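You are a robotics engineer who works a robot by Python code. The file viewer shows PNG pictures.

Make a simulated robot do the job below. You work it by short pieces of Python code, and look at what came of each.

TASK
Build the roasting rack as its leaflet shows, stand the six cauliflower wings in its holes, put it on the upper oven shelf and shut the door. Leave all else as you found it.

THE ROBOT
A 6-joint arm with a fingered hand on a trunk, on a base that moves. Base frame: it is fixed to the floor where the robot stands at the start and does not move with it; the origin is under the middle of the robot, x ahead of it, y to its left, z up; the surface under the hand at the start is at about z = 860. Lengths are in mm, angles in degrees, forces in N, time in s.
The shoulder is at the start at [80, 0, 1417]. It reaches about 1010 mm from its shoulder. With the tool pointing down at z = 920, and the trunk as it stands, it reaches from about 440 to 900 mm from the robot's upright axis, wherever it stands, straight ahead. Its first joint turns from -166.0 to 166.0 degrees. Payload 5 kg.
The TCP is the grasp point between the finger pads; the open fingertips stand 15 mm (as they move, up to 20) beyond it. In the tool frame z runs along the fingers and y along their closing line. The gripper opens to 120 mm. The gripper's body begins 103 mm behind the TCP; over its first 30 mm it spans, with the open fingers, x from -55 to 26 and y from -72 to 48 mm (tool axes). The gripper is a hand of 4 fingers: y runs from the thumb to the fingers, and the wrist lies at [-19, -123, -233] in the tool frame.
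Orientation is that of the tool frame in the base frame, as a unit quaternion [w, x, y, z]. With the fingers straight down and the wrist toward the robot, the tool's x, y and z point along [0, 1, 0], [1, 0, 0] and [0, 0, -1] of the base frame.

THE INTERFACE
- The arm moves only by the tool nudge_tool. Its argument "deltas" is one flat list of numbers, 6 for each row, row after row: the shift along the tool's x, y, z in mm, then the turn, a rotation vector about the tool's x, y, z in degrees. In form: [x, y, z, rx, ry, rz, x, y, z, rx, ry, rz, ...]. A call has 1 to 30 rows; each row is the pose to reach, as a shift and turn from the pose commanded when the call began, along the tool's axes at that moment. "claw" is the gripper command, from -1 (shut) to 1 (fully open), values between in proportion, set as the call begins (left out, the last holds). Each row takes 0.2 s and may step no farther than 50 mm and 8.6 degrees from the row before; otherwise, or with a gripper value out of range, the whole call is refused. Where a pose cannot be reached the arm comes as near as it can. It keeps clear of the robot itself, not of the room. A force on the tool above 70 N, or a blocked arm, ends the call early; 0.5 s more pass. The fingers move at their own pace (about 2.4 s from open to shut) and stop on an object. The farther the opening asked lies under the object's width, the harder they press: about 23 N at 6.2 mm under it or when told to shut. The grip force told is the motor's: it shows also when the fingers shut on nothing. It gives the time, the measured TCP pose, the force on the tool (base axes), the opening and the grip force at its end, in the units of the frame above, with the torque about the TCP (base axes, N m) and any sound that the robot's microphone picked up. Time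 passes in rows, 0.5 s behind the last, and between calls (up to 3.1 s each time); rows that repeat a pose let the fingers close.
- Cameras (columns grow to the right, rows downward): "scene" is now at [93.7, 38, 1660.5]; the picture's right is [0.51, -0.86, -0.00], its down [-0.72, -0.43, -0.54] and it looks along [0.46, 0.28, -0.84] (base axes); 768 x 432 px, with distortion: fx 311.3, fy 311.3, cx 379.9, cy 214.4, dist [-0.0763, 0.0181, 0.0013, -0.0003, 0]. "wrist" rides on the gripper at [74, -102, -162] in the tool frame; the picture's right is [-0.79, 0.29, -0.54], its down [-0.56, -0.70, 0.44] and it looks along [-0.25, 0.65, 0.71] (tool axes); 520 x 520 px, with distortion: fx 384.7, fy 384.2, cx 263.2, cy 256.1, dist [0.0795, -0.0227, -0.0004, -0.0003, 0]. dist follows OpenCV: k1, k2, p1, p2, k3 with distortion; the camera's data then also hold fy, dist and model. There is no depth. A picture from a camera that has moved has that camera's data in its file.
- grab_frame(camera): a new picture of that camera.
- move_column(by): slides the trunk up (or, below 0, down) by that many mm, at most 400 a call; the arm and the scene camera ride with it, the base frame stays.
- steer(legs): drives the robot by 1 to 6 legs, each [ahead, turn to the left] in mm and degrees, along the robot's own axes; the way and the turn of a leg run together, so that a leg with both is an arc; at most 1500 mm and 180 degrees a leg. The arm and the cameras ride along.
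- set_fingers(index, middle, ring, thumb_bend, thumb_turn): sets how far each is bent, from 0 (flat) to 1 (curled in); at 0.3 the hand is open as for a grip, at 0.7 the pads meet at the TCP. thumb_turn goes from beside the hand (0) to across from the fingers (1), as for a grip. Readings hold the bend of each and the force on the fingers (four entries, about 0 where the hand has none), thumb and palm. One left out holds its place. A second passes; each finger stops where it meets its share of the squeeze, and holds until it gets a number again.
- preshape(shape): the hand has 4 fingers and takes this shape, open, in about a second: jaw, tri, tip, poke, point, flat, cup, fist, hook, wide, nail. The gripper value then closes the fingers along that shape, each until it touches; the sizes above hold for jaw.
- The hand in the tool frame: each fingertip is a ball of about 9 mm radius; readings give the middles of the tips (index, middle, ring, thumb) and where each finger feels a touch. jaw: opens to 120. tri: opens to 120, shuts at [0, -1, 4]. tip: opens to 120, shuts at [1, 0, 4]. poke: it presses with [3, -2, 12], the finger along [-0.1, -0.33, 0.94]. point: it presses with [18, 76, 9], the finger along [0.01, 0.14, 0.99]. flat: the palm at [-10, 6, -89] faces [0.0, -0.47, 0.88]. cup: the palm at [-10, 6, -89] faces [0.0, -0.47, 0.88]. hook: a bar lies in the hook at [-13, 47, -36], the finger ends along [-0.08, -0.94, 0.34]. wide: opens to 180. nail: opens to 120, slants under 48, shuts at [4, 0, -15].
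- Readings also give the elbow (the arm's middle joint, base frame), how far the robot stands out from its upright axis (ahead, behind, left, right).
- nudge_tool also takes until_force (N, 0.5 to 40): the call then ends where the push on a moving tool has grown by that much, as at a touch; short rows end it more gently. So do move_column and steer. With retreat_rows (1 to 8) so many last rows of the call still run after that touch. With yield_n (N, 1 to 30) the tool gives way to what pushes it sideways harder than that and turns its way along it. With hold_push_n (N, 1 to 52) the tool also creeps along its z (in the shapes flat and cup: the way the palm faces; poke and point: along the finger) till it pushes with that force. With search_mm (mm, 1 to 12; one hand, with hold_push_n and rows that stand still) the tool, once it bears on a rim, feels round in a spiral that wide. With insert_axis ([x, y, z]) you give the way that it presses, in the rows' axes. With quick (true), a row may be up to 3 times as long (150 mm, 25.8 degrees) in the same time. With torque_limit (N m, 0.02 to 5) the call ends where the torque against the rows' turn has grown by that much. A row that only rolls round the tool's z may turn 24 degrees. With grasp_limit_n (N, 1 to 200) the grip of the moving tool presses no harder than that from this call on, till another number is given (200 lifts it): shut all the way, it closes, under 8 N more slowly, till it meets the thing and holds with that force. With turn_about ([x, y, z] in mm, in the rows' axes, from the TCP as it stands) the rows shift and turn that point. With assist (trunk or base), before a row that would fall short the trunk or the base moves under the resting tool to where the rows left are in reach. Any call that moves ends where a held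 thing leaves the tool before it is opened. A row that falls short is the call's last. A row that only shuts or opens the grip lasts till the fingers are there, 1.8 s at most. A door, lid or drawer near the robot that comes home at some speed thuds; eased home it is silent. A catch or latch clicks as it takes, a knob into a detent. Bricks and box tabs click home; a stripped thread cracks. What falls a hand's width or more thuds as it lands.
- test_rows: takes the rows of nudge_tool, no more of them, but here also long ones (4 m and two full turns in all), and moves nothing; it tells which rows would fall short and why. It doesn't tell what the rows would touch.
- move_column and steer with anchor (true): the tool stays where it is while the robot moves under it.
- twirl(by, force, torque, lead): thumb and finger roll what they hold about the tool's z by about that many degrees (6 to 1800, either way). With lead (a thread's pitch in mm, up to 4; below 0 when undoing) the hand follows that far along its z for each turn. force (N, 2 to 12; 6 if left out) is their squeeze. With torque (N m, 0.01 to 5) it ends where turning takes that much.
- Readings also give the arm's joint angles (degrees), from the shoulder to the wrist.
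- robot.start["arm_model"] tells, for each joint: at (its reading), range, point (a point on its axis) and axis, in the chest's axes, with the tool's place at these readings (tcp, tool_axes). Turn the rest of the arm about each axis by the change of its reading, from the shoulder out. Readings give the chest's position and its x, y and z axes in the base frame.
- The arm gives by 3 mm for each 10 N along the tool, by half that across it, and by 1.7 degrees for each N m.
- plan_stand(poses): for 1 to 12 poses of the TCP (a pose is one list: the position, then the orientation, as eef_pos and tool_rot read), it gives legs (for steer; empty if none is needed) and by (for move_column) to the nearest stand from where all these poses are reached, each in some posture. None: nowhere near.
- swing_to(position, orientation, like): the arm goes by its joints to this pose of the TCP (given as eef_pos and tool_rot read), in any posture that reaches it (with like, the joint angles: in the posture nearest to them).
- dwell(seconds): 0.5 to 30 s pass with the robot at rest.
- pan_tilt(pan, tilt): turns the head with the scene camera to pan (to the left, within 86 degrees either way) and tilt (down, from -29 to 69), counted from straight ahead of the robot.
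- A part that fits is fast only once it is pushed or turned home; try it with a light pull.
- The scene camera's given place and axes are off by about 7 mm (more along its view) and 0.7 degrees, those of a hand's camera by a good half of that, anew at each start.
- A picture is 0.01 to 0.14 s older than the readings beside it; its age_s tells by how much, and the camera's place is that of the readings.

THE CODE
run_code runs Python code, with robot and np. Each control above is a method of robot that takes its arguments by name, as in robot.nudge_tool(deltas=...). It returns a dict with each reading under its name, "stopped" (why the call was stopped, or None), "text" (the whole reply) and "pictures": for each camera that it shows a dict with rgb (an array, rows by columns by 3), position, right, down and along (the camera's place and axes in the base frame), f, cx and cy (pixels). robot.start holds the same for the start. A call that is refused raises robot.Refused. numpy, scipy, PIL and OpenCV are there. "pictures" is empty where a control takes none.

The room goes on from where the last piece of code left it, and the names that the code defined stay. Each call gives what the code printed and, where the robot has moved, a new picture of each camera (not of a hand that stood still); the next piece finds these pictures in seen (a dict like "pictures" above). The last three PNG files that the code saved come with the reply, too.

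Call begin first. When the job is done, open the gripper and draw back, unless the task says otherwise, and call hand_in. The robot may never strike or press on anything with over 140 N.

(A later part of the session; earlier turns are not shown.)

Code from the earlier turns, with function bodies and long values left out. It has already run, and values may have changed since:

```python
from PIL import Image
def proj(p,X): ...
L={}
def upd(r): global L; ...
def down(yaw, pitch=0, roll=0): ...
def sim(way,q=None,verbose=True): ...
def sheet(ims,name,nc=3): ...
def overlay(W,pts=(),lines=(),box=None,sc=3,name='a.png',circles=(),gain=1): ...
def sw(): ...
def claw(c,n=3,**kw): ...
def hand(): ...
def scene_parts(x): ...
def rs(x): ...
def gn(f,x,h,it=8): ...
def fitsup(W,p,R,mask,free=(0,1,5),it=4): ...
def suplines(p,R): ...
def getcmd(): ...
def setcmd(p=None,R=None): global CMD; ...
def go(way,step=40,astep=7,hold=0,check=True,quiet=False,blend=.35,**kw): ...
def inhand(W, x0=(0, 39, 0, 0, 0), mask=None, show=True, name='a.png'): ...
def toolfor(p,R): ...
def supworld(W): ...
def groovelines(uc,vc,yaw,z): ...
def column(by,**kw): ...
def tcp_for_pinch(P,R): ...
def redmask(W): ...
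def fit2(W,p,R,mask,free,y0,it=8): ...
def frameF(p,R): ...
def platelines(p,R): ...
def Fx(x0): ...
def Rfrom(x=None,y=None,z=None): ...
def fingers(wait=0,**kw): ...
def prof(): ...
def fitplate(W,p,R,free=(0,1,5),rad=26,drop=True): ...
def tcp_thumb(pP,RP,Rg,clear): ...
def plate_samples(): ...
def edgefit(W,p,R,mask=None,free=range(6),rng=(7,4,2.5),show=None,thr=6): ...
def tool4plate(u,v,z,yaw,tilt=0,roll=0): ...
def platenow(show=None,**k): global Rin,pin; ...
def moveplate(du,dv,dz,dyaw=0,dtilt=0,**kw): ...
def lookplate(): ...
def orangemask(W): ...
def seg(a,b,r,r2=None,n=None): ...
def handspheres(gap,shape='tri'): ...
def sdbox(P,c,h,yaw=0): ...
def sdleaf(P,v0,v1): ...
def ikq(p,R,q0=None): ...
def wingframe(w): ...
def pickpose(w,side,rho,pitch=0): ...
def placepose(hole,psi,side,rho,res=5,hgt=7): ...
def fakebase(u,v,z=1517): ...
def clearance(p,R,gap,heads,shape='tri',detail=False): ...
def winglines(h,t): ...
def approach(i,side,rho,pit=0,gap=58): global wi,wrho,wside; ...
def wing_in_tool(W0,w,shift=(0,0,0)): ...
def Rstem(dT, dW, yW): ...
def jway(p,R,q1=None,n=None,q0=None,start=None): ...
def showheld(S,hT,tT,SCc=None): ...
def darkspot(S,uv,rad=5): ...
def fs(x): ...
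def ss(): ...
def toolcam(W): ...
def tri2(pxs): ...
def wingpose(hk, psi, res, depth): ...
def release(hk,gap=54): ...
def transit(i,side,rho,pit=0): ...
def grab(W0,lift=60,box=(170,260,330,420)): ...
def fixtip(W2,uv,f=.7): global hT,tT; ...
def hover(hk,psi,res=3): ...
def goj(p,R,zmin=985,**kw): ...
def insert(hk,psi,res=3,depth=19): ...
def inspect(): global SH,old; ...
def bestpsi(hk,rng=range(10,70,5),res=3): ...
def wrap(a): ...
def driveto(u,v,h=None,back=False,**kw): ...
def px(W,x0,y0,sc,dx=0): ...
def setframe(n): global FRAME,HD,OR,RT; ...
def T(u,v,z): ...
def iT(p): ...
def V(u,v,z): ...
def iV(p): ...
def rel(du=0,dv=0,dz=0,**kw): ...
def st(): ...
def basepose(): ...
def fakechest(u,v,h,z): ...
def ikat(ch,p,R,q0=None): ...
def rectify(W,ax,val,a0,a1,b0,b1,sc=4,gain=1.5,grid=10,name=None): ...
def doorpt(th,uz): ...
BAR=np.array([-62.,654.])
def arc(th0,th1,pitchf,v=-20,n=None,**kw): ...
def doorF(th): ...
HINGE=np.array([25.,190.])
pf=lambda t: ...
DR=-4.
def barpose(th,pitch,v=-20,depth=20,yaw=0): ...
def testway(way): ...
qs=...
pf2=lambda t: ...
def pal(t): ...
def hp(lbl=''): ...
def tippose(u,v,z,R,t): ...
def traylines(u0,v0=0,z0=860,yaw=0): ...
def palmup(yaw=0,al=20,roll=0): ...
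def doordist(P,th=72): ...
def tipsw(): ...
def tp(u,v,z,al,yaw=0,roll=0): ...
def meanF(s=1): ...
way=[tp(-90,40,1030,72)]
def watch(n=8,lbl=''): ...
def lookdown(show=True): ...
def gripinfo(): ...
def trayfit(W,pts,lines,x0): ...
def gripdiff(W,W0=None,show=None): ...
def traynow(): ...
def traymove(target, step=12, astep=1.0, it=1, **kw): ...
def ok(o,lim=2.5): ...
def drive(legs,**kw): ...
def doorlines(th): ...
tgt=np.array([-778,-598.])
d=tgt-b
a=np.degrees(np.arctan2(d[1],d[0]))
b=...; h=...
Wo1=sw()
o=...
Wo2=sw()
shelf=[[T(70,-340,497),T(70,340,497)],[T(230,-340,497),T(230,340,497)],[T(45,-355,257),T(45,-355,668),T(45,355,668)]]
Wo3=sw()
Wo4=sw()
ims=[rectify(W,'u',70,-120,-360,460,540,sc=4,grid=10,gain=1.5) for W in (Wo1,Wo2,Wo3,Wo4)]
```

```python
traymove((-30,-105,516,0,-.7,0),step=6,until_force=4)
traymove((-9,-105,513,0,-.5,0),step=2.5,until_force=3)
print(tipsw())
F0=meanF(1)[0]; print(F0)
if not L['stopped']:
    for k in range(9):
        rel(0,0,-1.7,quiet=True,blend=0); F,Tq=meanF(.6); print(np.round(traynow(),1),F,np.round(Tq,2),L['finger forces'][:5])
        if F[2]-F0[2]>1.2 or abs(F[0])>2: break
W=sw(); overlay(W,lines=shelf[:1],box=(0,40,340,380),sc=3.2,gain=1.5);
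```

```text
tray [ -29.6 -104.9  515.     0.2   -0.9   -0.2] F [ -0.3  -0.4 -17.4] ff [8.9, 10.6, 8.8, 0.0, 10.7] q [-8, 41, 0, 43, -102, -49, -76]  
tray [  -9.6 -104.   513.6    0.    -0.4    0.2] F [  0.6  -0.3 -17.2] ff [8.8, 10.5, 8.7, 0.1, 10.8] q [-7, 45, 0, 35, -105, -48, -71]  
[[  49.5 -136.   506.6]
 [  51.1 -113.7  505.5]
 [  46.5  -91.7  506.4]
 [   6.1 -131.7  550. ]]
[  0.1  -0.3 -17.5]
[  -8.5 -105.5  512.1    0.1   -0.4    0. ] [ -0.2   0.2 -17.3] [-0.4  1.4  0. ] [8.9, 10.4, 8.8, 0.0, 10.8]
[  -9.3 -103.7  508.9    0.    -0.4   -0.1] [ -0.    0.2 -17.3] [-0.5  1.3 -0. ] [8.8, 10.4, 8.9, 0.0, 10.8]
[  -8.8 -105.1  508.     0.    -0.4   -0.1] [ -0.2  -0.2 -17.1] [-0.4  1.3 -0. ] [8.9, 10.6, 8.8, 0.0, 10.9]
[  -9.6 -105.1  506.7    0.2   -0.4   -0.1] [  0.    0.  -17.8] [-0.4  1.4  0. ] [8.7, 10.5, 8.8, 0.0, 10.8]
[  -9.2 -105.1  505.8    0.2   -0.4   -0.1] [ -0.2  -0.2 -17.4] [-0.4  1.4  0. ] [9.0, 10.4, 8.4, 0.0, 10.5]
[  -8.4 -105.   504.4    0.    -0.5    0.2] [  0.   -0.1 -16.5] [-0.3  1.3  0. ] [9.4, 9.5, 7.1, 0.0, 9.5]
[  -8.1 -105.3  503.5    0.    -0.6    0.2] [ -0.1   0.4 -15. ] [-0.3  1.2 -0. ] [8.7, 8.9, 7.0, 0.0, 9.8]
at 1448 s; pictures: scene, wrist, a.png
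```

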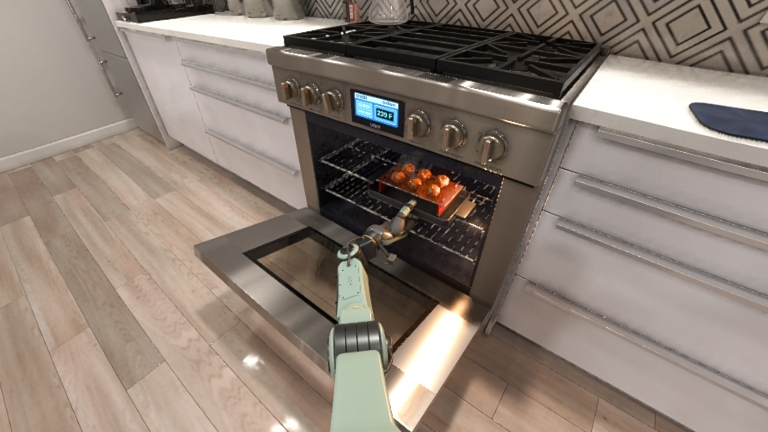

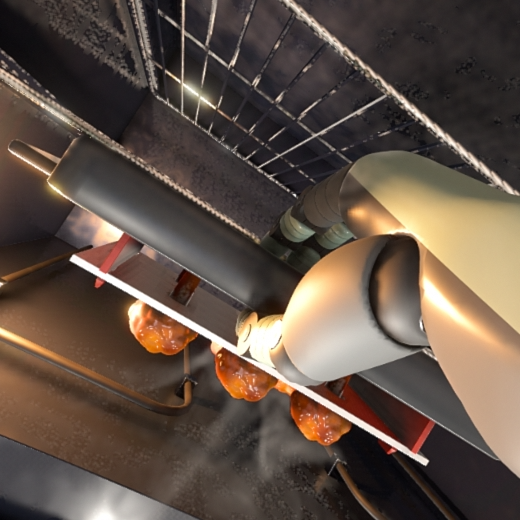

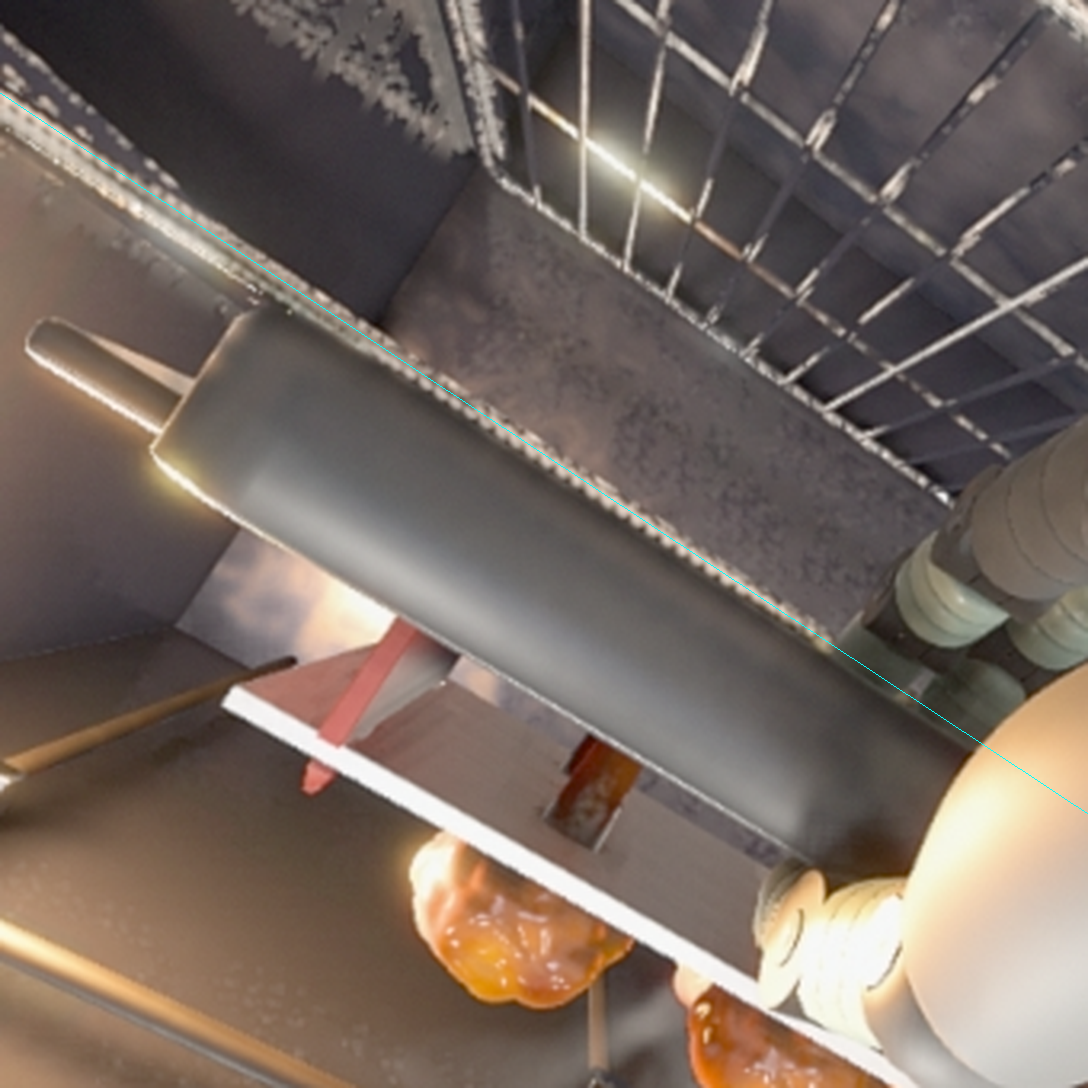

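```python
rel(1.5,0,3.5,step=1.5,quiet=True,blend=0); F,Tq=meanF(.6); print(F,L['finger forces'][:5])
fingers(wait=1.5,thumb_bend=.6,thumb_turn=1); F,Tq=meanF(.6); print('thumb off',F,L['finger forces'][:5],tipsw().tolist())
Wr0=sw()
if L['finger forces'][4]<.5:
    for k in range(6):
        rel(0,0,-3,step=1.5,quiet=True,blend=0); F,Tq=meanF(.6); print(tipsw()[:3].mean(0),F,L['finger forces'][:5])
        if abs(F[2])<.5: break
Wr1=sw()
sheet([overlay(V_,sc=1.6,name=None,gain=1.3) for V_ in (Wr0,Wr1)],'a.png',2)
```

```text
[ -0.1   0.  -16.7] [9.4, 9.9, 7.9, 0.0, 10.2]
thumb off [ 1.6  1.8 -8.5] [2.2, 3.2, 3.3, 0.0, 0.0] [[51.47934305085135, -138.9670235831148, 492.67186858932655], [53.306114407439715, -116.01092921130694, 493.2381173009376], [48.36461914135975, -94.2876613295375, 493.7777996817803], [-13.802860163683912, -129.63945824136835, 575.4114629094073]]
[  49.8 -117.5  492.8] [ 2.   1.3 -6.2] [1.4, 2.3, 1.9, 0.1, 0.0]
[  50.  -117.5  493.9] [ 1.4 -0.2 -2.9] [0.5, 1.6, 0.9, 0.0, 0.0]
[  48.7 -117.9  493.6] [-0.   0.1 -0.7] [0.0, 0.4, 0.2, 0.0, 0.1]
[  49.1 -117.7  490.3] [ 0.3 -0.1 -0. ] [0.0, 0.0, 0.0, 0.1, 0.0]
at 1458 s; pictures: scene, wrist, a.png
```

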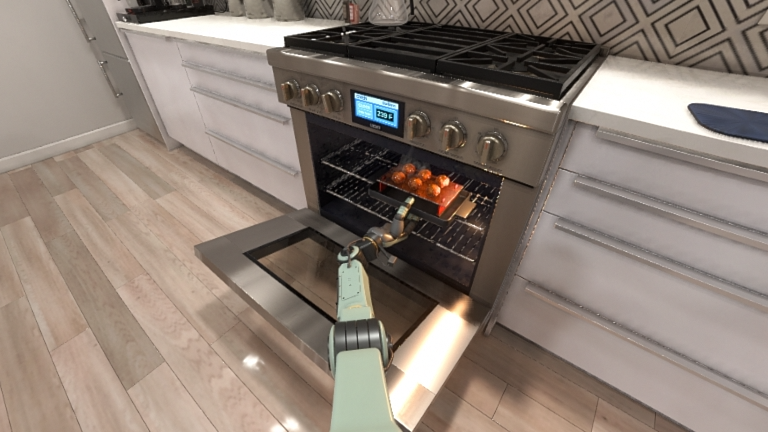

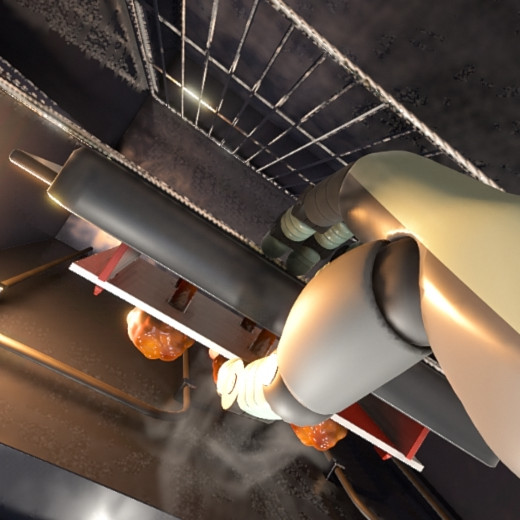

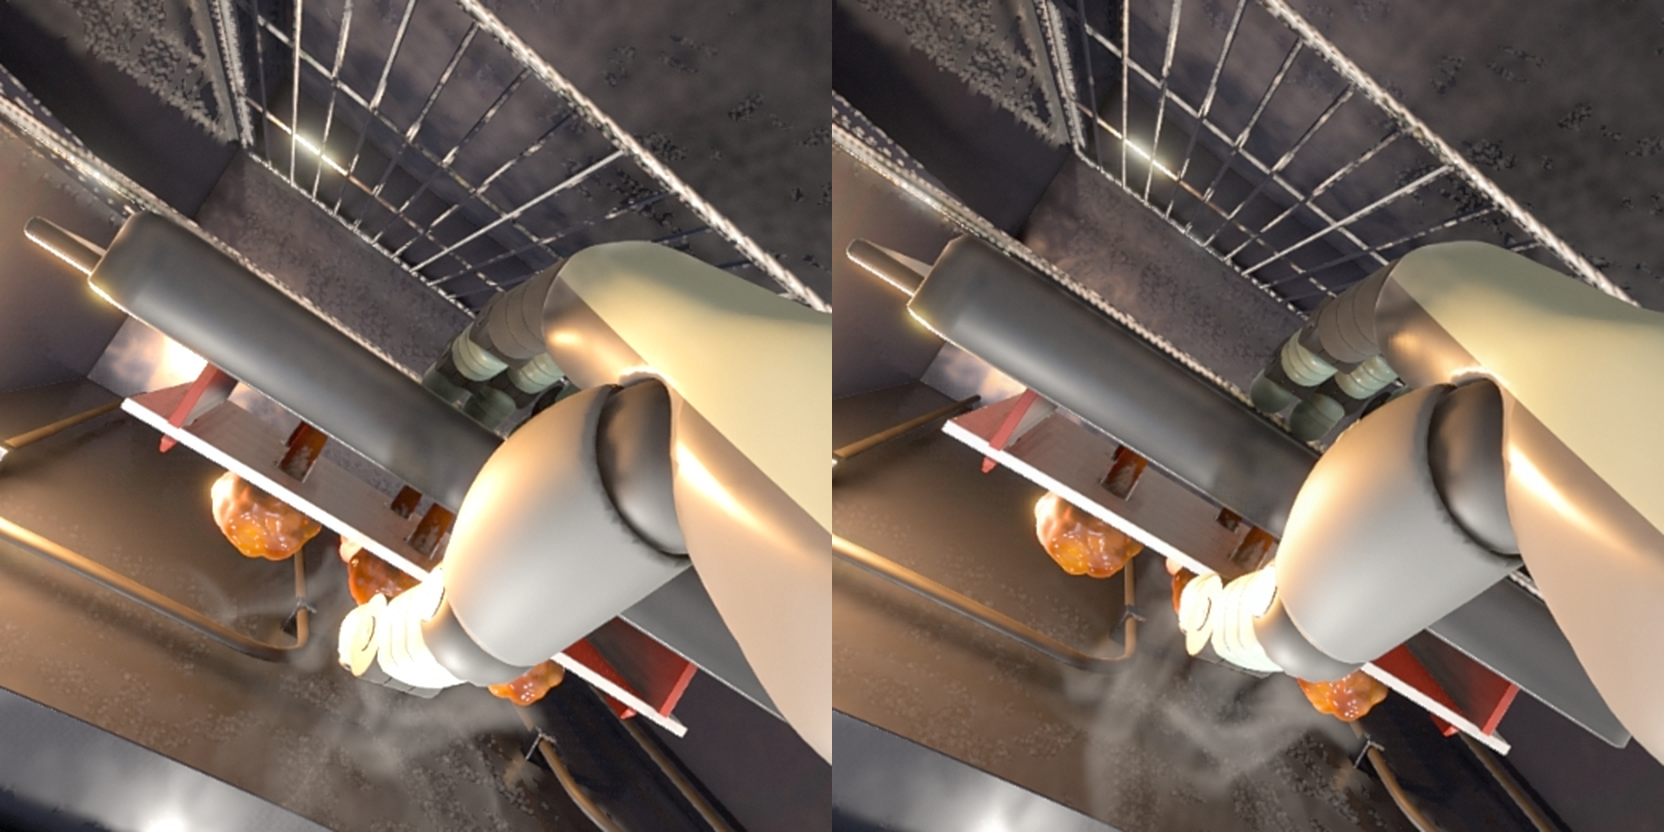

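```python
rel(0,0,-4,quiet=True,blend=0)
rel(-38,10,0,step=5,until_force=2.5,quiet=True,blend=0); print(tipsw())
for k in range(8):
    rel(0,0,2.5,step=1.5,quiet=True,blend=0); F,Tq=meanF(.5); print(tipsw()[:3].mean(0),F,L['finger forces'][:5])
    if tipsw()[:3,2].mean()>496 and F[2]<-8: break
for k in range(4):
    rel(9.5,0,0,step=2.5,quiet=True,blend=0,until_force=7); s_=L['stopped']; F,Tq=meanF(.5); print(tipsw()[:3].mean(0),F,L['finger forces'][:5],s_)
    if s_: break
W=sw()
```

```text
[[  12.2 -128.9  484.7]
 [  14.  -108.6  485.9]
 [   8.5  -86.3  487.3]
 [ -47.9 -123.   556. ]]
[  10.7 -108.1  488.8] [-0.2  0.3 -0.3] [0.1, 0.0, 0.0, 0.0, 0.0]
[  10.3 -107.2  492.4] [ 0.  -0.2  0.3] [0.0, 0.0, 0.0, 0.0, 0.0]
[  10.7 -107.7  493.8] [ 0.  -0.1 -0.7] [0.0, 0.5, 0.5, 0.0, 0.0]
[  10.7 -107.7  493. ] [-0.7 -0.7 -3. ] [0.6, 1.2, 1.1, 0.0, 0.0]
[  11.1 -108.   494.6] [-0.7 -1.1 -4.7] [1.3, 2.2, 1.5, 0.0, 0.1]
[  10.1 -106.9  494.3] [-0.6 -1.  -7.5] [2.1, 3.1, 2.4, 0.0, 0.1]
[  10.4 -108.3  495.8] [-1.8 -0.6 -9.3] [2.8, 4.0, 2.9, 0.0, 0.1]
[  12.2 -106.5  498.4] [-1.   0.7 -9.6] [2.5, 4.1, 2.9, 0.1, 0.0]
[  19.8 -107.6  497.6] [-1.6 -0.2 -9.5] [2.5, 4.3, 2.7, 0.1, 0.1] None
[  30.8 -106.6  497.6] [-1.5  0.5 -9.5] [2.4, 4.3, 2.8, 0.0, 0.0] None
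[  39.2 -107.6  497.6] [-2.1 -0.1 -9.3] [2.3, 4.5, 2.7, 0.0, 0.0] None
[  50.1 -107.8  498.9] [-0.8 -0.4 -9.5] [2.4, 4.3, 2.9, 0.0, 0.0] None
at 1478 s; pictures: scene, wrist
```

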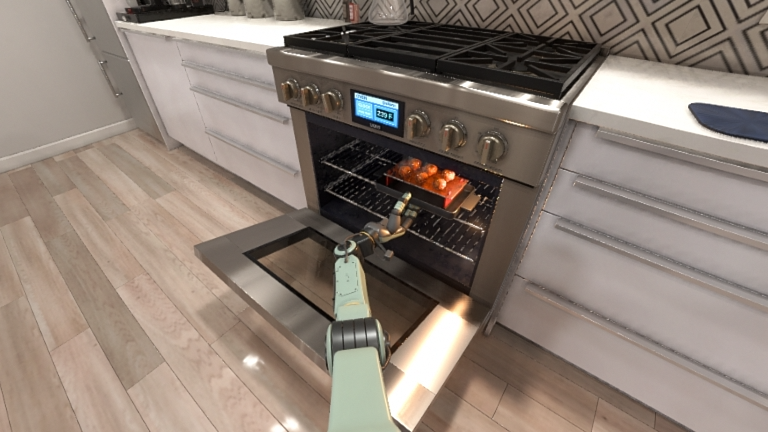

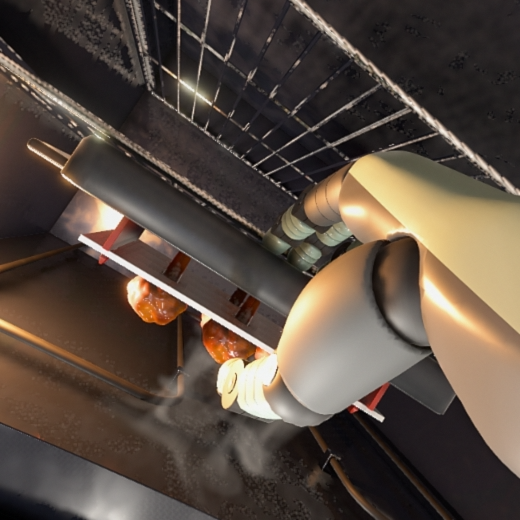

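```python
rel(0,0,-22,step=2,quiet=True,blend=0); print(tipsw()[:3].mean(0),iV(L['ft_force']))
rel(-75,0,-5,step=8,until_force=3,quiet=True)
column(-65,anchor=True)
fingers(wait=1.5,thumb_bend=.7,thumb_turn=1); hp(); setcmd()
FT=np.mean(L['fingertips'][:3],0); THT=np.array(L['fingertips'][3])
def thp(u,v,z,al=40,yaw=8):
    R=palmup(yaw,al);return T(u,v,z)-R@THT,R
way=[thp(-40,-105,560),thp(-10,-105,519),thp(102,-105,519)]
e,qs=sim(way); print(np.abs(qs[:,5]).min(), testway(way).split('\n')[0])
go([thp(-40,-105,575)],hold=1); print(tipsw())
W=sw(); print(iT(W['position']))
rectify(W,'z',560.4,80,-320,0,260,sc=3.2,grid=20,gain=1.3,name='a.png');
```

```text
sim err 4.3 qend [  -7.    54.2    0.    11.9 -115.5  -52.6  -53.8] min elbow/wrist z [644.4 470.9] n 1
Traceback (most recent call last):
  File "code193", line 1, in <module>
    rel(0,0,-22,step=2,quiet=True,blend=0); print(tipsw()[:3].mean(0),iV(L['ft_force']))
    ~~~^^^^^^^^^^^^^^^^^^^^^^^^^^^^^^^^^^^
  File "code123", line 11, in rel
    p,R=getcmd();return go([(p+V(du,dv,dz),R)],**kw)
                        ~~^^^^^^^^^^^^^^^^^^^^^^^^^^
  File "code20", line 11, in go
    if e>3: sim(way); raise Exception('unreachable')
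                      ^^^^^^^^^^^^^^^^^^^^^^^^^^^^^^
Exception: unreachable
at 1478 s; pictures: none, as the robot has not moved
```

```python
column(-22,until_force=15); print(tipsw()[:3].mean(0),iV(L['ft_force']),L['finger forces'])
assert max(L['finger forces'])<1
rel(-75,0,0,step=8,until_force=3,quiet=True,check=False)
column(-45,anchor=True)
fingers(wait=1.5,thumb_bend=.7,thumb_turn=1); hp(); setcmd()
FT=np.mean(L['fingertips'][:3],0); THT=np.array(L['fingertips'][3])
def thp(u,v,z,al=40,yaw=8):
    R=palmup(yaw,al);return T(u,v,z)-R@THT,R
way=[thp(-40,-105,560),thp(-10,-105,519),thp(102,-105,519)]
e,qs=sim(way); print(np.abs(qs[:,5]).min(), testway(way).split('\n')[0])
print(tipsw())
```

```text
chest z 830.2 None
[  48.8 -108.4  483.8] [ 0.2  0.4 -0.4] [0.0, 0.0, 0.1, 0.0, 0.1, 0.0]
chest z 785.0 None
 bend [0.33, 0.31, 0.34, 0.71, 1.0] ff [0.1, 0.0, 0.1, 0.1, 0.1, 0.0] xfn [[7, 96, 53], [-14, 98, 52], [-36, 92, 51], [1, 30, 87]] touch 
sim err 0.0 qend [  -0.1   58.2    0.    27.3  -68.1  -31.2 -106.7] min elbow/wrist z [467.4 494.3] n 9
31.211002527411924 every row is in reach
[[ -23.1 -125.2  479.6]
 [ -22.  -104.5  479. ]
 [ -26.8  -82.4  480.7]
 [ -73.1 -120.3  534.9]]
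at 1488 s; pictures: scene, wrist
```

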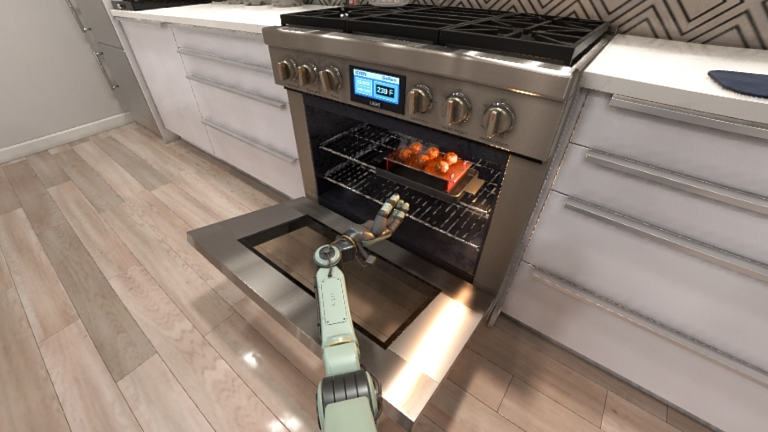

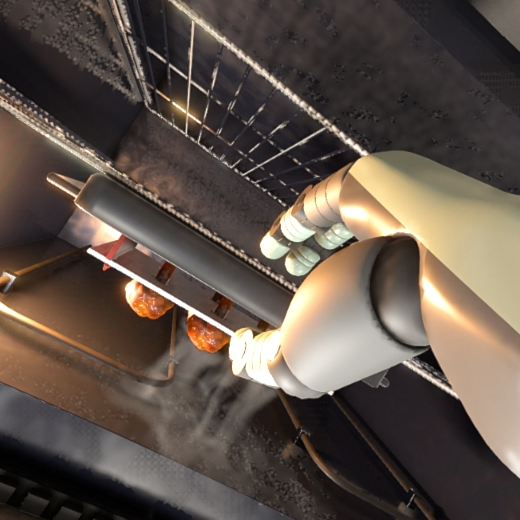

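```python
go([thp(-70,-30,620,al=42,yaw=0)],hold=1); print(tipsw())
W=sw(); print(iT(W['position']))
overlay(W,lines=traylines(31,-105,502),box=(20,100,330,400),sc=3.6,gain=1.2);
```

```text
t 1489.6 uvz [-68.6 -28.2 612.1] y [0.335, 0.002, -0.942] z [0.942, 0.0, 0.335] F [ 0.4  0.2 -0.5] T [-0.01, -0.02, 0.02] gap 59.5 grip 0.0 q [-17.0, 50.0, 0.0, 63.0, -58.0, -67.0, -125.0] stop None 
[[-43.5 -34.9 550.8]
 [-43.4 -14.2 549.3]
 [-48.1   7.8 552.3]
 [-69.7 -29.5 620.5]]
[-263.8 -100.8  653.8]
at 1490 s; pictures: scene, wrist, a.png
```

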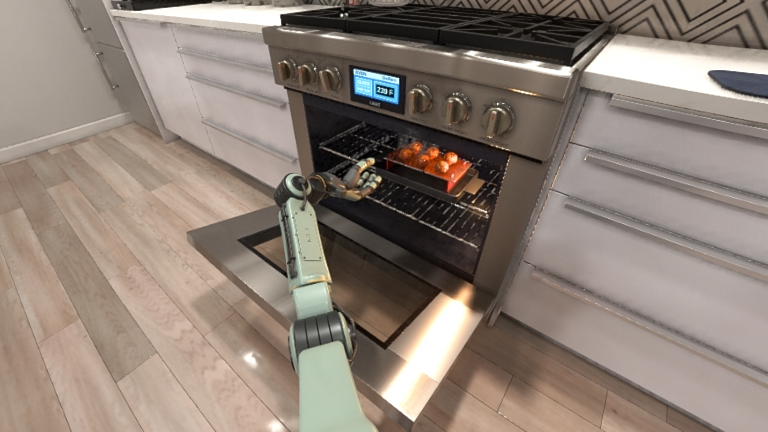

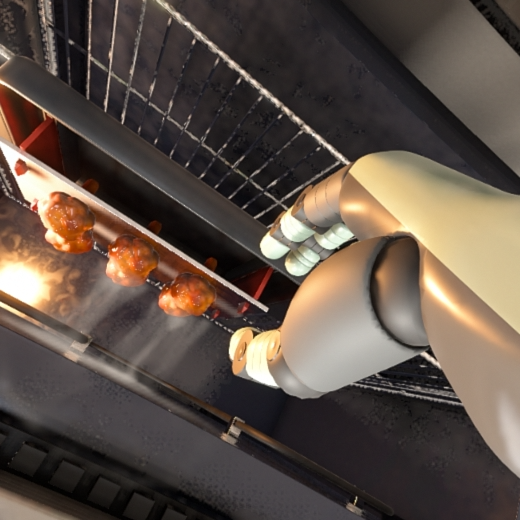

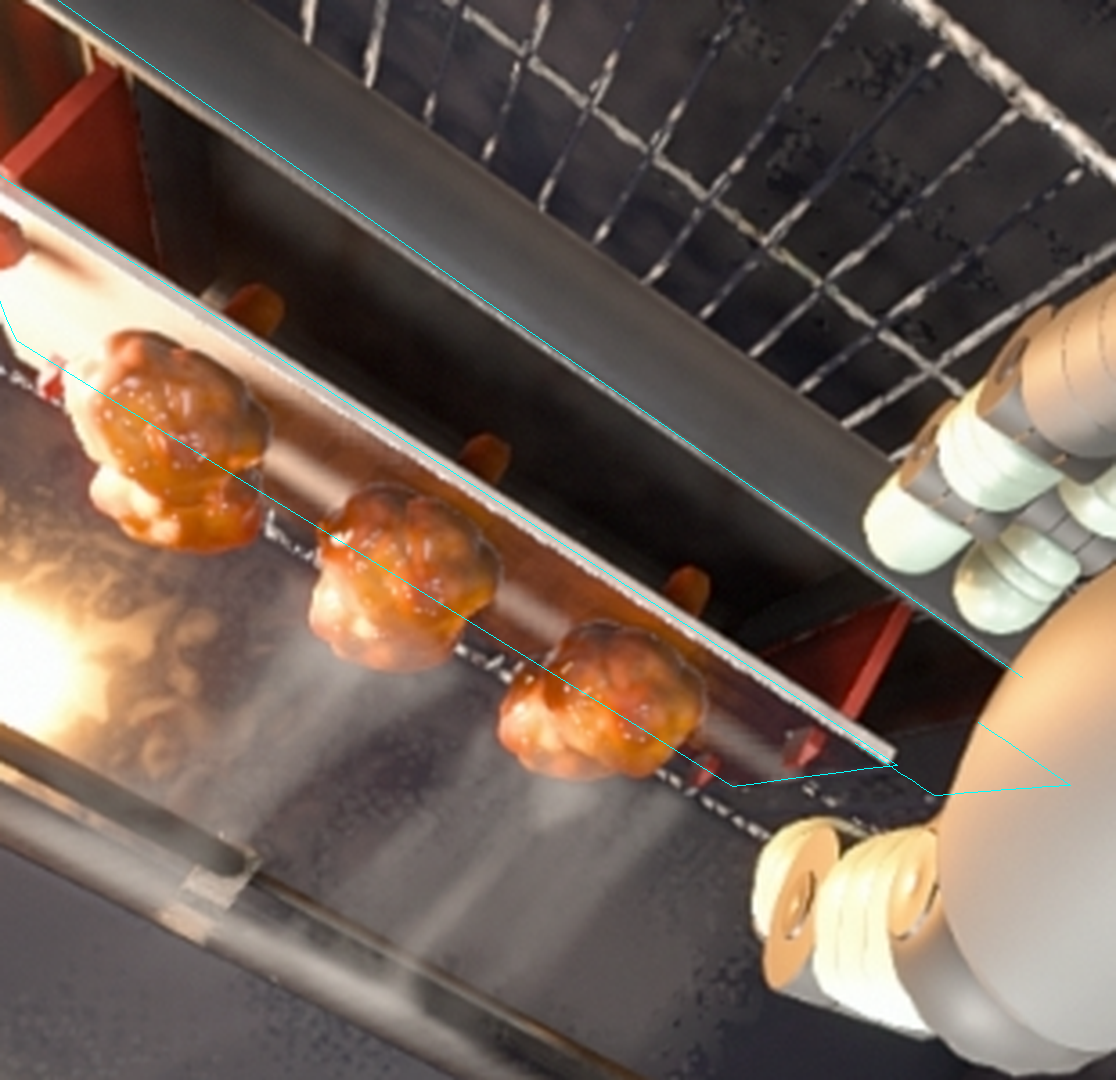

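```python
go([thp(-45,-102,519),thp(-15,-102,519)],step=20,hold=1,quiet=True); print(tipsw())
go([thp(32,-102,519)],step=4,until_force=2.5,quiet=True); print(tipsw()[3],iV(L['ft_force']),L['finger forces'],L['stopped']); hp()
for u in (45,65,85):
    go([thp(u,-102,519.5)],step=4,until_force=11,quiet=True,hold=1,check=False); print(tipsw()[3],iV(L['ft_force']),L['finger forces'],L['stopped'],gripinfo())
    if L['stopped']: break
W=sw()
```

```text
[[  14.2 -104.5  450.5]
 [  11.5  -84.   449. ]
 [   3.7  -62.9  451.7]
 [ -15.4 -103.1  519.1]]
[  20.7 -102.7  515.7] [0.  0.  0.5] [0.0, 0.0, 0.0, 0.1, 0.0, 0.1] stopped in row 11: the force on the tool changed by as much as was asked; the commanded pose now lies on the row's line, as far along as the tool got
 bend [0.33, 0.31, 0.34, 0.72, 1.0] ff [0.0, 0.0, 0.0, 0.1, 0.0, 0.1] xfn [[7, 96, 53], [-14, 98, 52], [-36, 92, 51], [1, 32, 84]] touch 
[ 45.5 -99.3 522.7] [ 0.4 -0.  -0.8] [0.1, 0.1, 0.0, 0.0, 0.0, 0.0] None [None, None, None, None]
[  61.8 -102.   510.8] [-2.5 -1.1 -1.7] [0.0, 0.0, 0.1, 0.1, 2.3, 0.0] None [None, None, None, [75.0, -105.4, 515.9]]
[ 81.4 -94.8 521.4] [-3.9  1.6 -0.8] [0.0, 0.0, 0.0, 0.1, 4.5, 0.1] None [None, None, None, [92.9, -97.2, 527.7]]
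at 1500 s; pictures: scene, wrist
```

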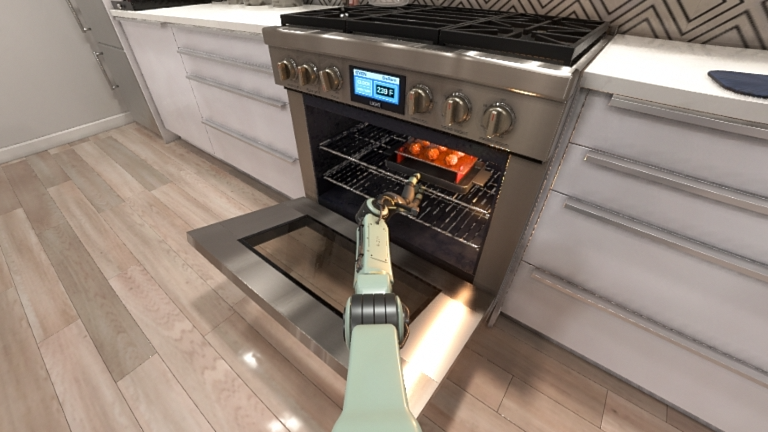

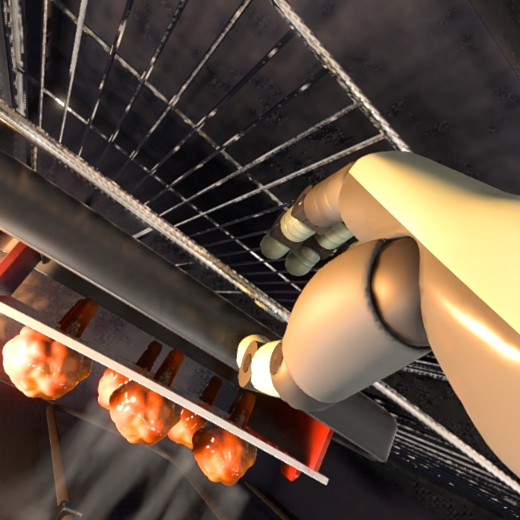

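```python
go([thp(40,-102,521),thp(-40,-102,521)],step=10,until_force=8,quiet=True,check=False)
go([thp(-60,-20,600,al=38,yaw=0)],hold=1)
Wf1=sw(); Sf1=ss()
overlay(Wf1,lines=traylines(95,-102,502)+shelf[:1],box=(0,100,330,400),sc=3.6,gain=1.1,name='a.png')
u,v=proj(Sf1,T(190,-102,540))[0].astype(int)
overlay(Sf1,box=(u-90,v-50,u+80,v+60),sc=8,gain=1.2,name='b.png');
```

```text
t 1507.2 uvz [-58.7 -19.9 592.4] y [0.402, -0.002, -0.916] z [0.916, -0.005, 0.402] F [0.1 0.3 0.3] T [-0.0, -0.01, 0.01] gap 60.4 grip 0.1 q [-17.0, 51.0, 0.0, 55.0, -65.0, -62.0, -116.0] stop None
at 1507 s; pictures: scene, wrist, a.png, b.png
```

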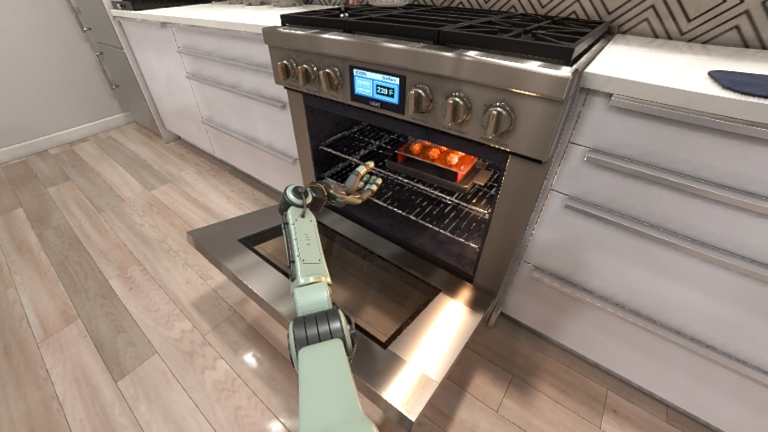

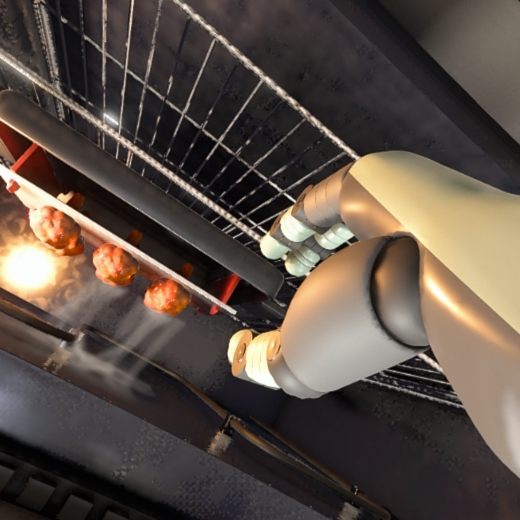

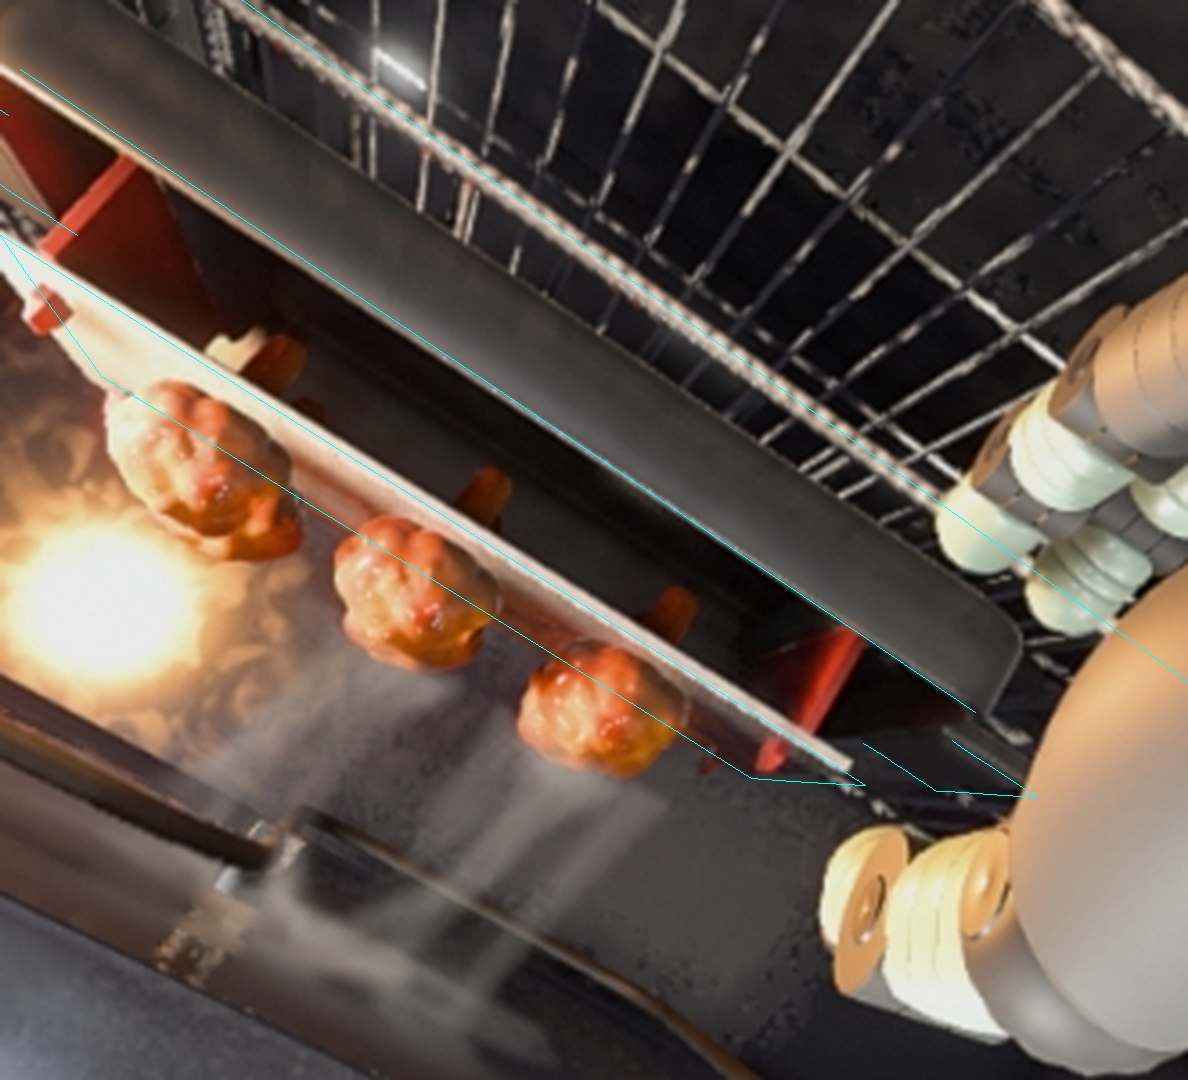

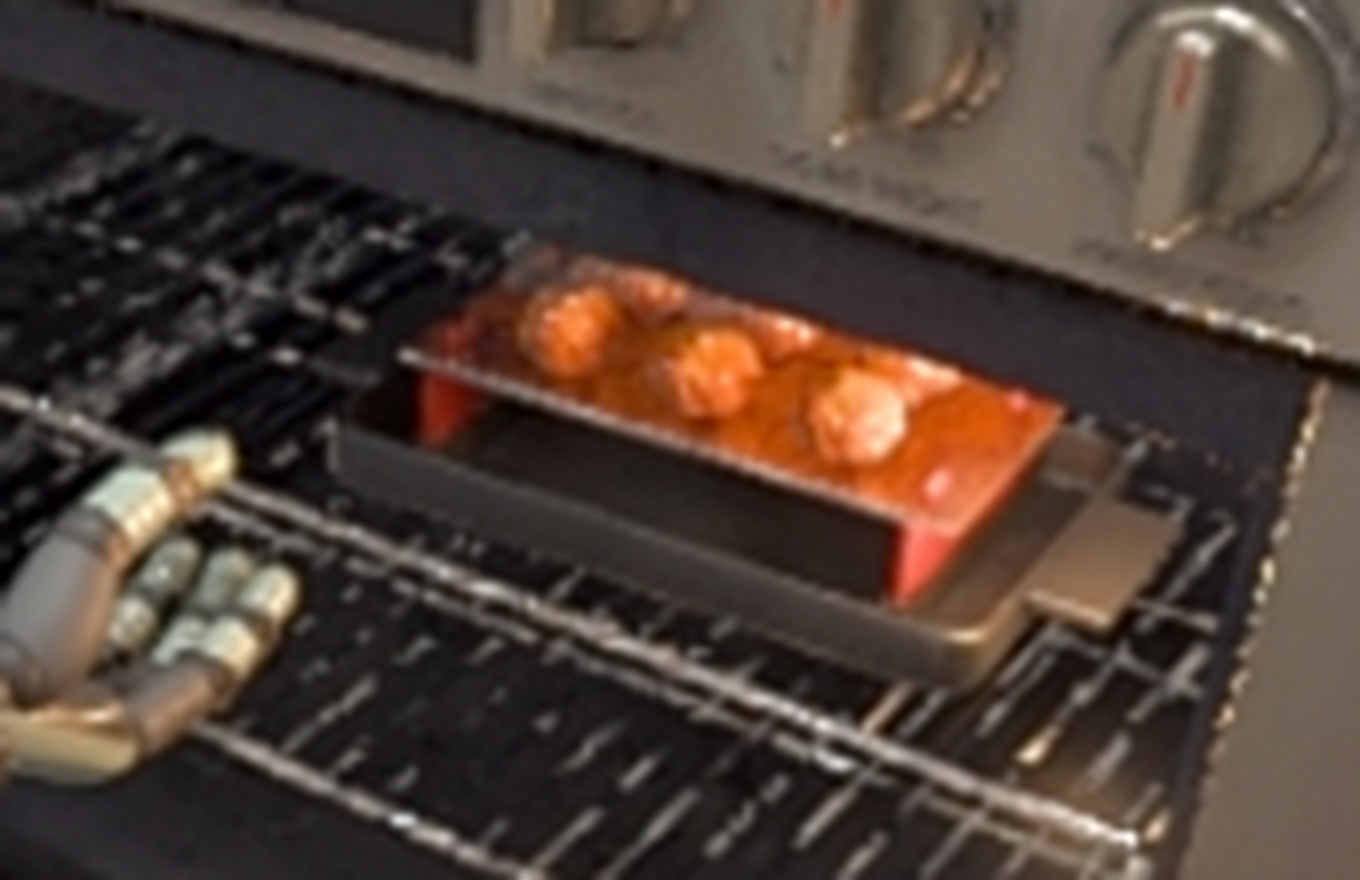

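```python
go([thp(-260,-60,640,al=38,yaw=0)],step=25,quiet=True)
column(190)
upd(robot.preshape(shape='jaw')); claw(33/60-1,6,grasp_limit_n=14); setcmd()
R=down(0,60); p=T(-480,-40,680)
q1=ikq(p,R,np.array([-45,20,0,95,-88,-90,78.])); print(q1)
way=jway(p,R,q1=q1)
print([np.round(iT(w[0])).astype(int).tolist() for w in way[::4]])
t=testway(way[::2]+[way[-1]]); print(t[:200].split('\n')[0])
if 'every row' in t: go(way)
drive([[0,float(wrap(52-basepose()[1]))]],anchor=True); st()
```

```text
chest z 973.2 None
[-55.7  18.2   0.   93.8 -97.8 -90.6  67.8]
[[-267, -62, 816], [-296, -74, 794], [-325, -82, 770], [-353, -85, 746], [-380, -83, 722], [-405, -76, 702], [-428, -66, 687], [-451, -54, 679], [-474, -43, 679]]
every row is in reach
t 1524.1 uvz [-479.7  -40.   679.2] y [0.499, -0.003, 0.867] z [0.867, 0.006, -0.499] F [ 0.3 -0.   0.3] T [-0.04, 0.04, 0.01] gap 33.6 grip 0.0 q [-56.0, 18.0, 0.0, 94.0, -98.0, -90.0, 68.0] stop None 
t 1527.2 base uv [-777.2 -599.6] head 51.9 None 
t 1527.2 uvz [-480.9  -39.4  680.7] y [0.502, 0.006, 0.865] z [0.865, 0.01, -0.502] F [ 0.7  0.  -0.8] T [-0.02, 0.0, -0.01] gap 33.6 grip 0.0 q [-40.0, 16.0, 0.0, 97.0, -97.0, -89.0, 67.0] stop None
at 1527 s; pictures: scene, wrist
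```

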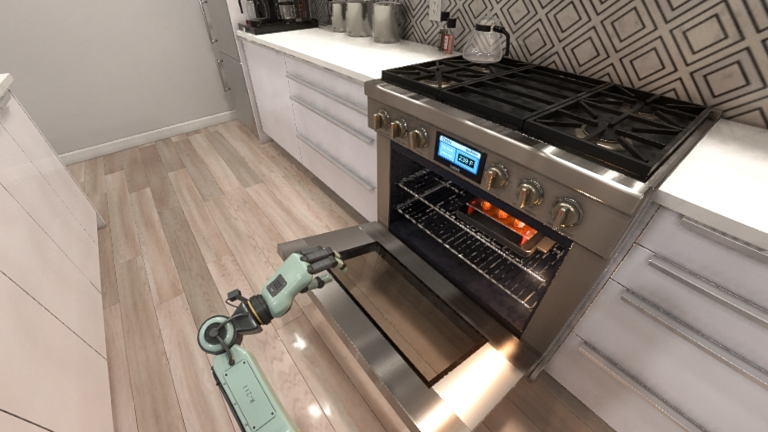

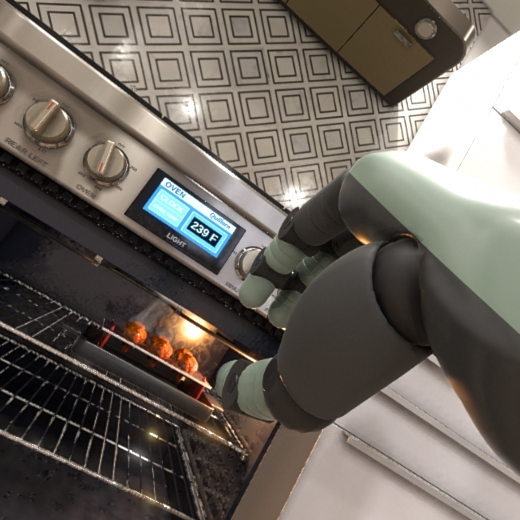

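```python
VB=-12
go([(T(-532,VB,530),down(0,70))],hold=1)
column(-150,until_force=8); column(729-L['chest position'][2],until_force=8); st()
Wd2=sw()
def barlines(th):
    b=doorpt(th,BAR);r=(b-HINGE)/np.linalg.norm(b-HINGE);b=b+r*DR
    o=iT(Wd2['position']);d=b-o[[0,2]];n=np.array([-d[1],d[0]])/np.linalg.norm(d)
    return [[T(b[0]+s*14*n[0],-200,b[1]+s*14*n[1]),T(b[0]+s*14*n[0],250,b[1]+s*14*n[1])] for s in (-1,1)]
overlay(Wd2,lines=barlines(72.3),sc=2,gain=1.2);
def bp2(th,pitch,depth=20,dy=0):
    p,R=barpose(th,pitch,v=VB,depth=depth);return p+R[:,1]*dy,R
pf3=lambda t:45+t*.42 if t<50 else 66+(t-50)*.42
way=[bp2(72.3,76,-35,-3),bp2(72.3,76,14,-3)]+[bp2(t,pf3(t)) for t in (70,65,60,50,40,30,20,10,0)]
sim(way); print(testway(way).split('\n')[0])
```

```text
t 1528.9 uvz [-530.9  -12.7  529.2] y [0.339, -0.003, 0.941] z [0.941, -0.0, -0.339] F [-0.1  0.1  0.4] T [0.0, 0.03, 0.02] gap 33.6 grip 0.0 q [-45.0, 22.0, 0.0, 54.0, -105.0, -101.0, 101.0] stop None 
chest z 822.3 None
chest z 731.7 None
t 1545.0 uvz [-531.2  -12.6  287.3] y [0.339, 0.002, 0.941] z [0.941, 0.0, -0.339] F [ 0.3 -0.4  0.1] T [0.02, 0.01, 0.01] gap 33.6 grip 0.0 q [-46.0, 22.0, 0.0, 54.0, -105.0, -101.0, 101.0] stop None 
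sim err 0.3 qend [  2.2  58.    0.   68.1 -57.1 -64.2  43.3] min elbow/wrist z [360.6 178.8] n 27
every row is in reach
at 1545 s; pictures: scene, wrist, a.png
```

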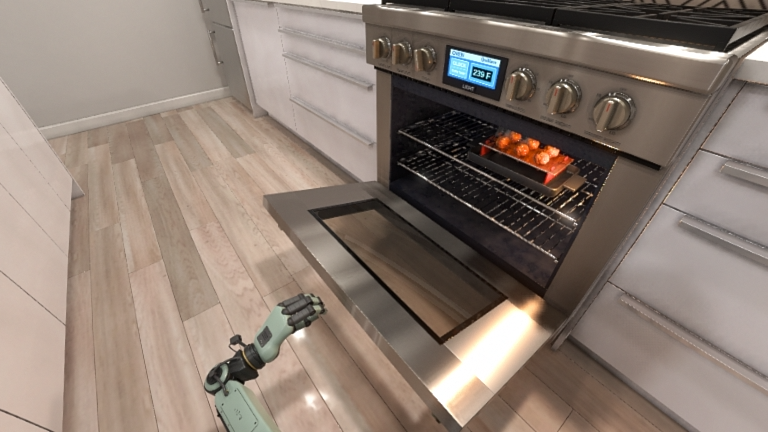

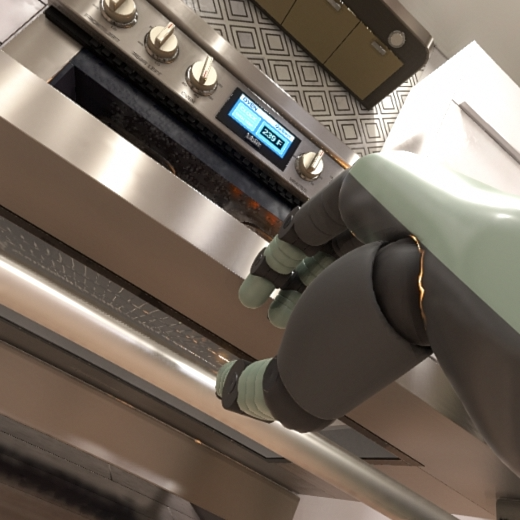

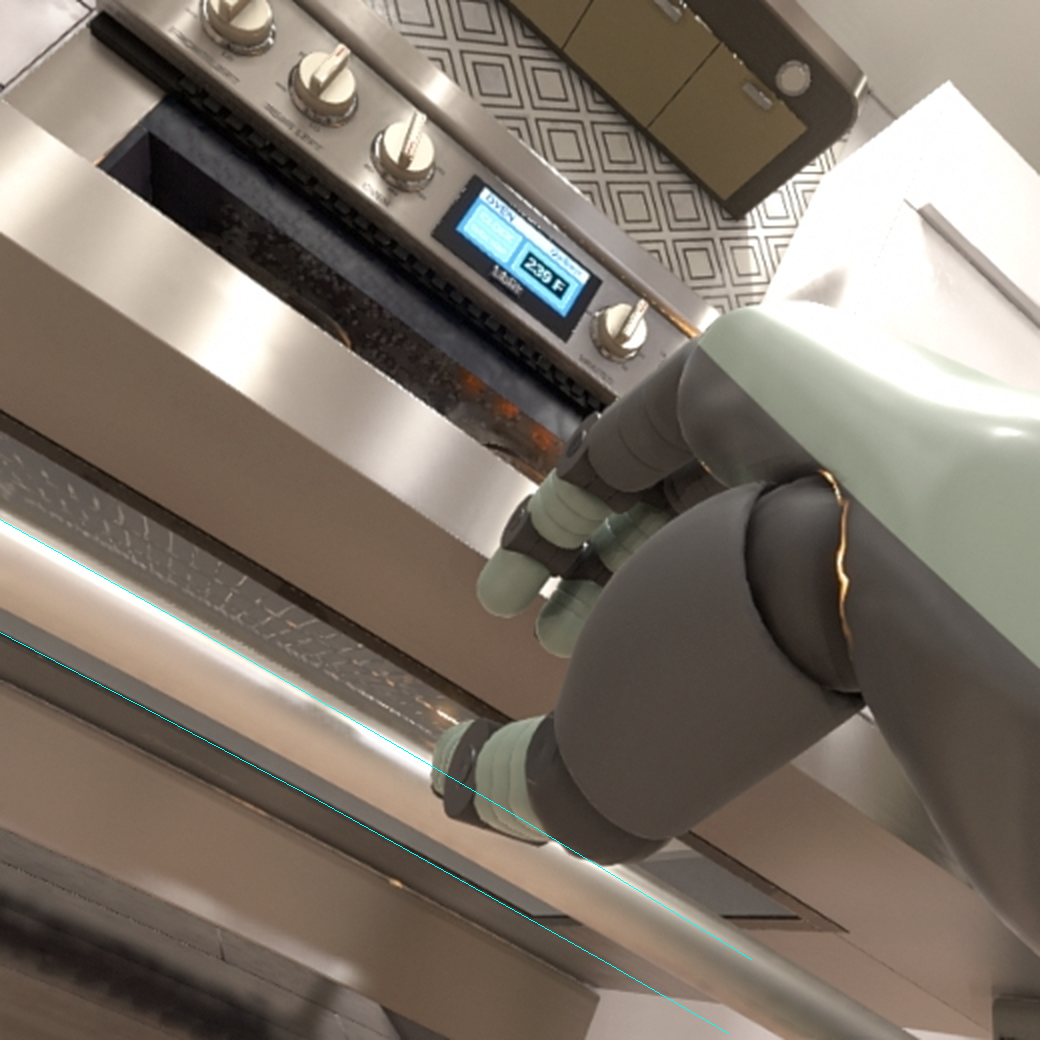

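```python
R2=down(0,76); p2=T(-424.5,VB,241)
go([(p2+V(-.95,0,.31)*60,R2)],step=15,until_force=4,check=False,quiet=True)
go([(p2,R2)],step=6,until_force=5,check=False,hold=1); hand()
if not L['stopped']:
    go([bp2(71.7,76,19,-3)],step=4,until_force=5,check=False,quiet=True)
    claw(-1,6,grasp_limit_n=16); hand(); doorF(71.7)
```

```text
t 1549.9 uvz [-454.1  -13.3  250.6] y [0.236, 0.001, 0.972] z [0.972, -0.003, -0.236] F [-0.5  1.1 -0.3] T [0.05, -0.21, -0.02] gap 33.8 grip 0.0 q [-36.0, 30.0, 0.0, 28.0, -111.0, -100.0, 120.0] stop stopped in row 8: the force on the tool changed by as much as was asked; the commanded pose now lies on the row's line, as far along as the tool got {'touch': [[8.1, 19.0, 8.2], [-15.2, 68.2, -38.3], None, None], 'stopped in row 8': "the force on the tool changed by as much as was asked; the commanded pose now lies on the row's line, as far along as the tool got"}
gap 33.8 grip 0.0 bend [0.58, 0.58, 0.59, 0.59, 1.0] ff [1.7, 5.6, 0.0, 0.0, 0.0, 0.1] tips [[8.0, 26.0, 4.3], [-14.2, 26.4, 5.6], [-36.5, 25.8, 0.6], [-0.5, -27.2, 3.1]] {'touch': [[8.1, 19.0, 8.2], [-15.2, 68.2, -38.3], None, None]}
at 1550 s; pictures: scene, wrist
```

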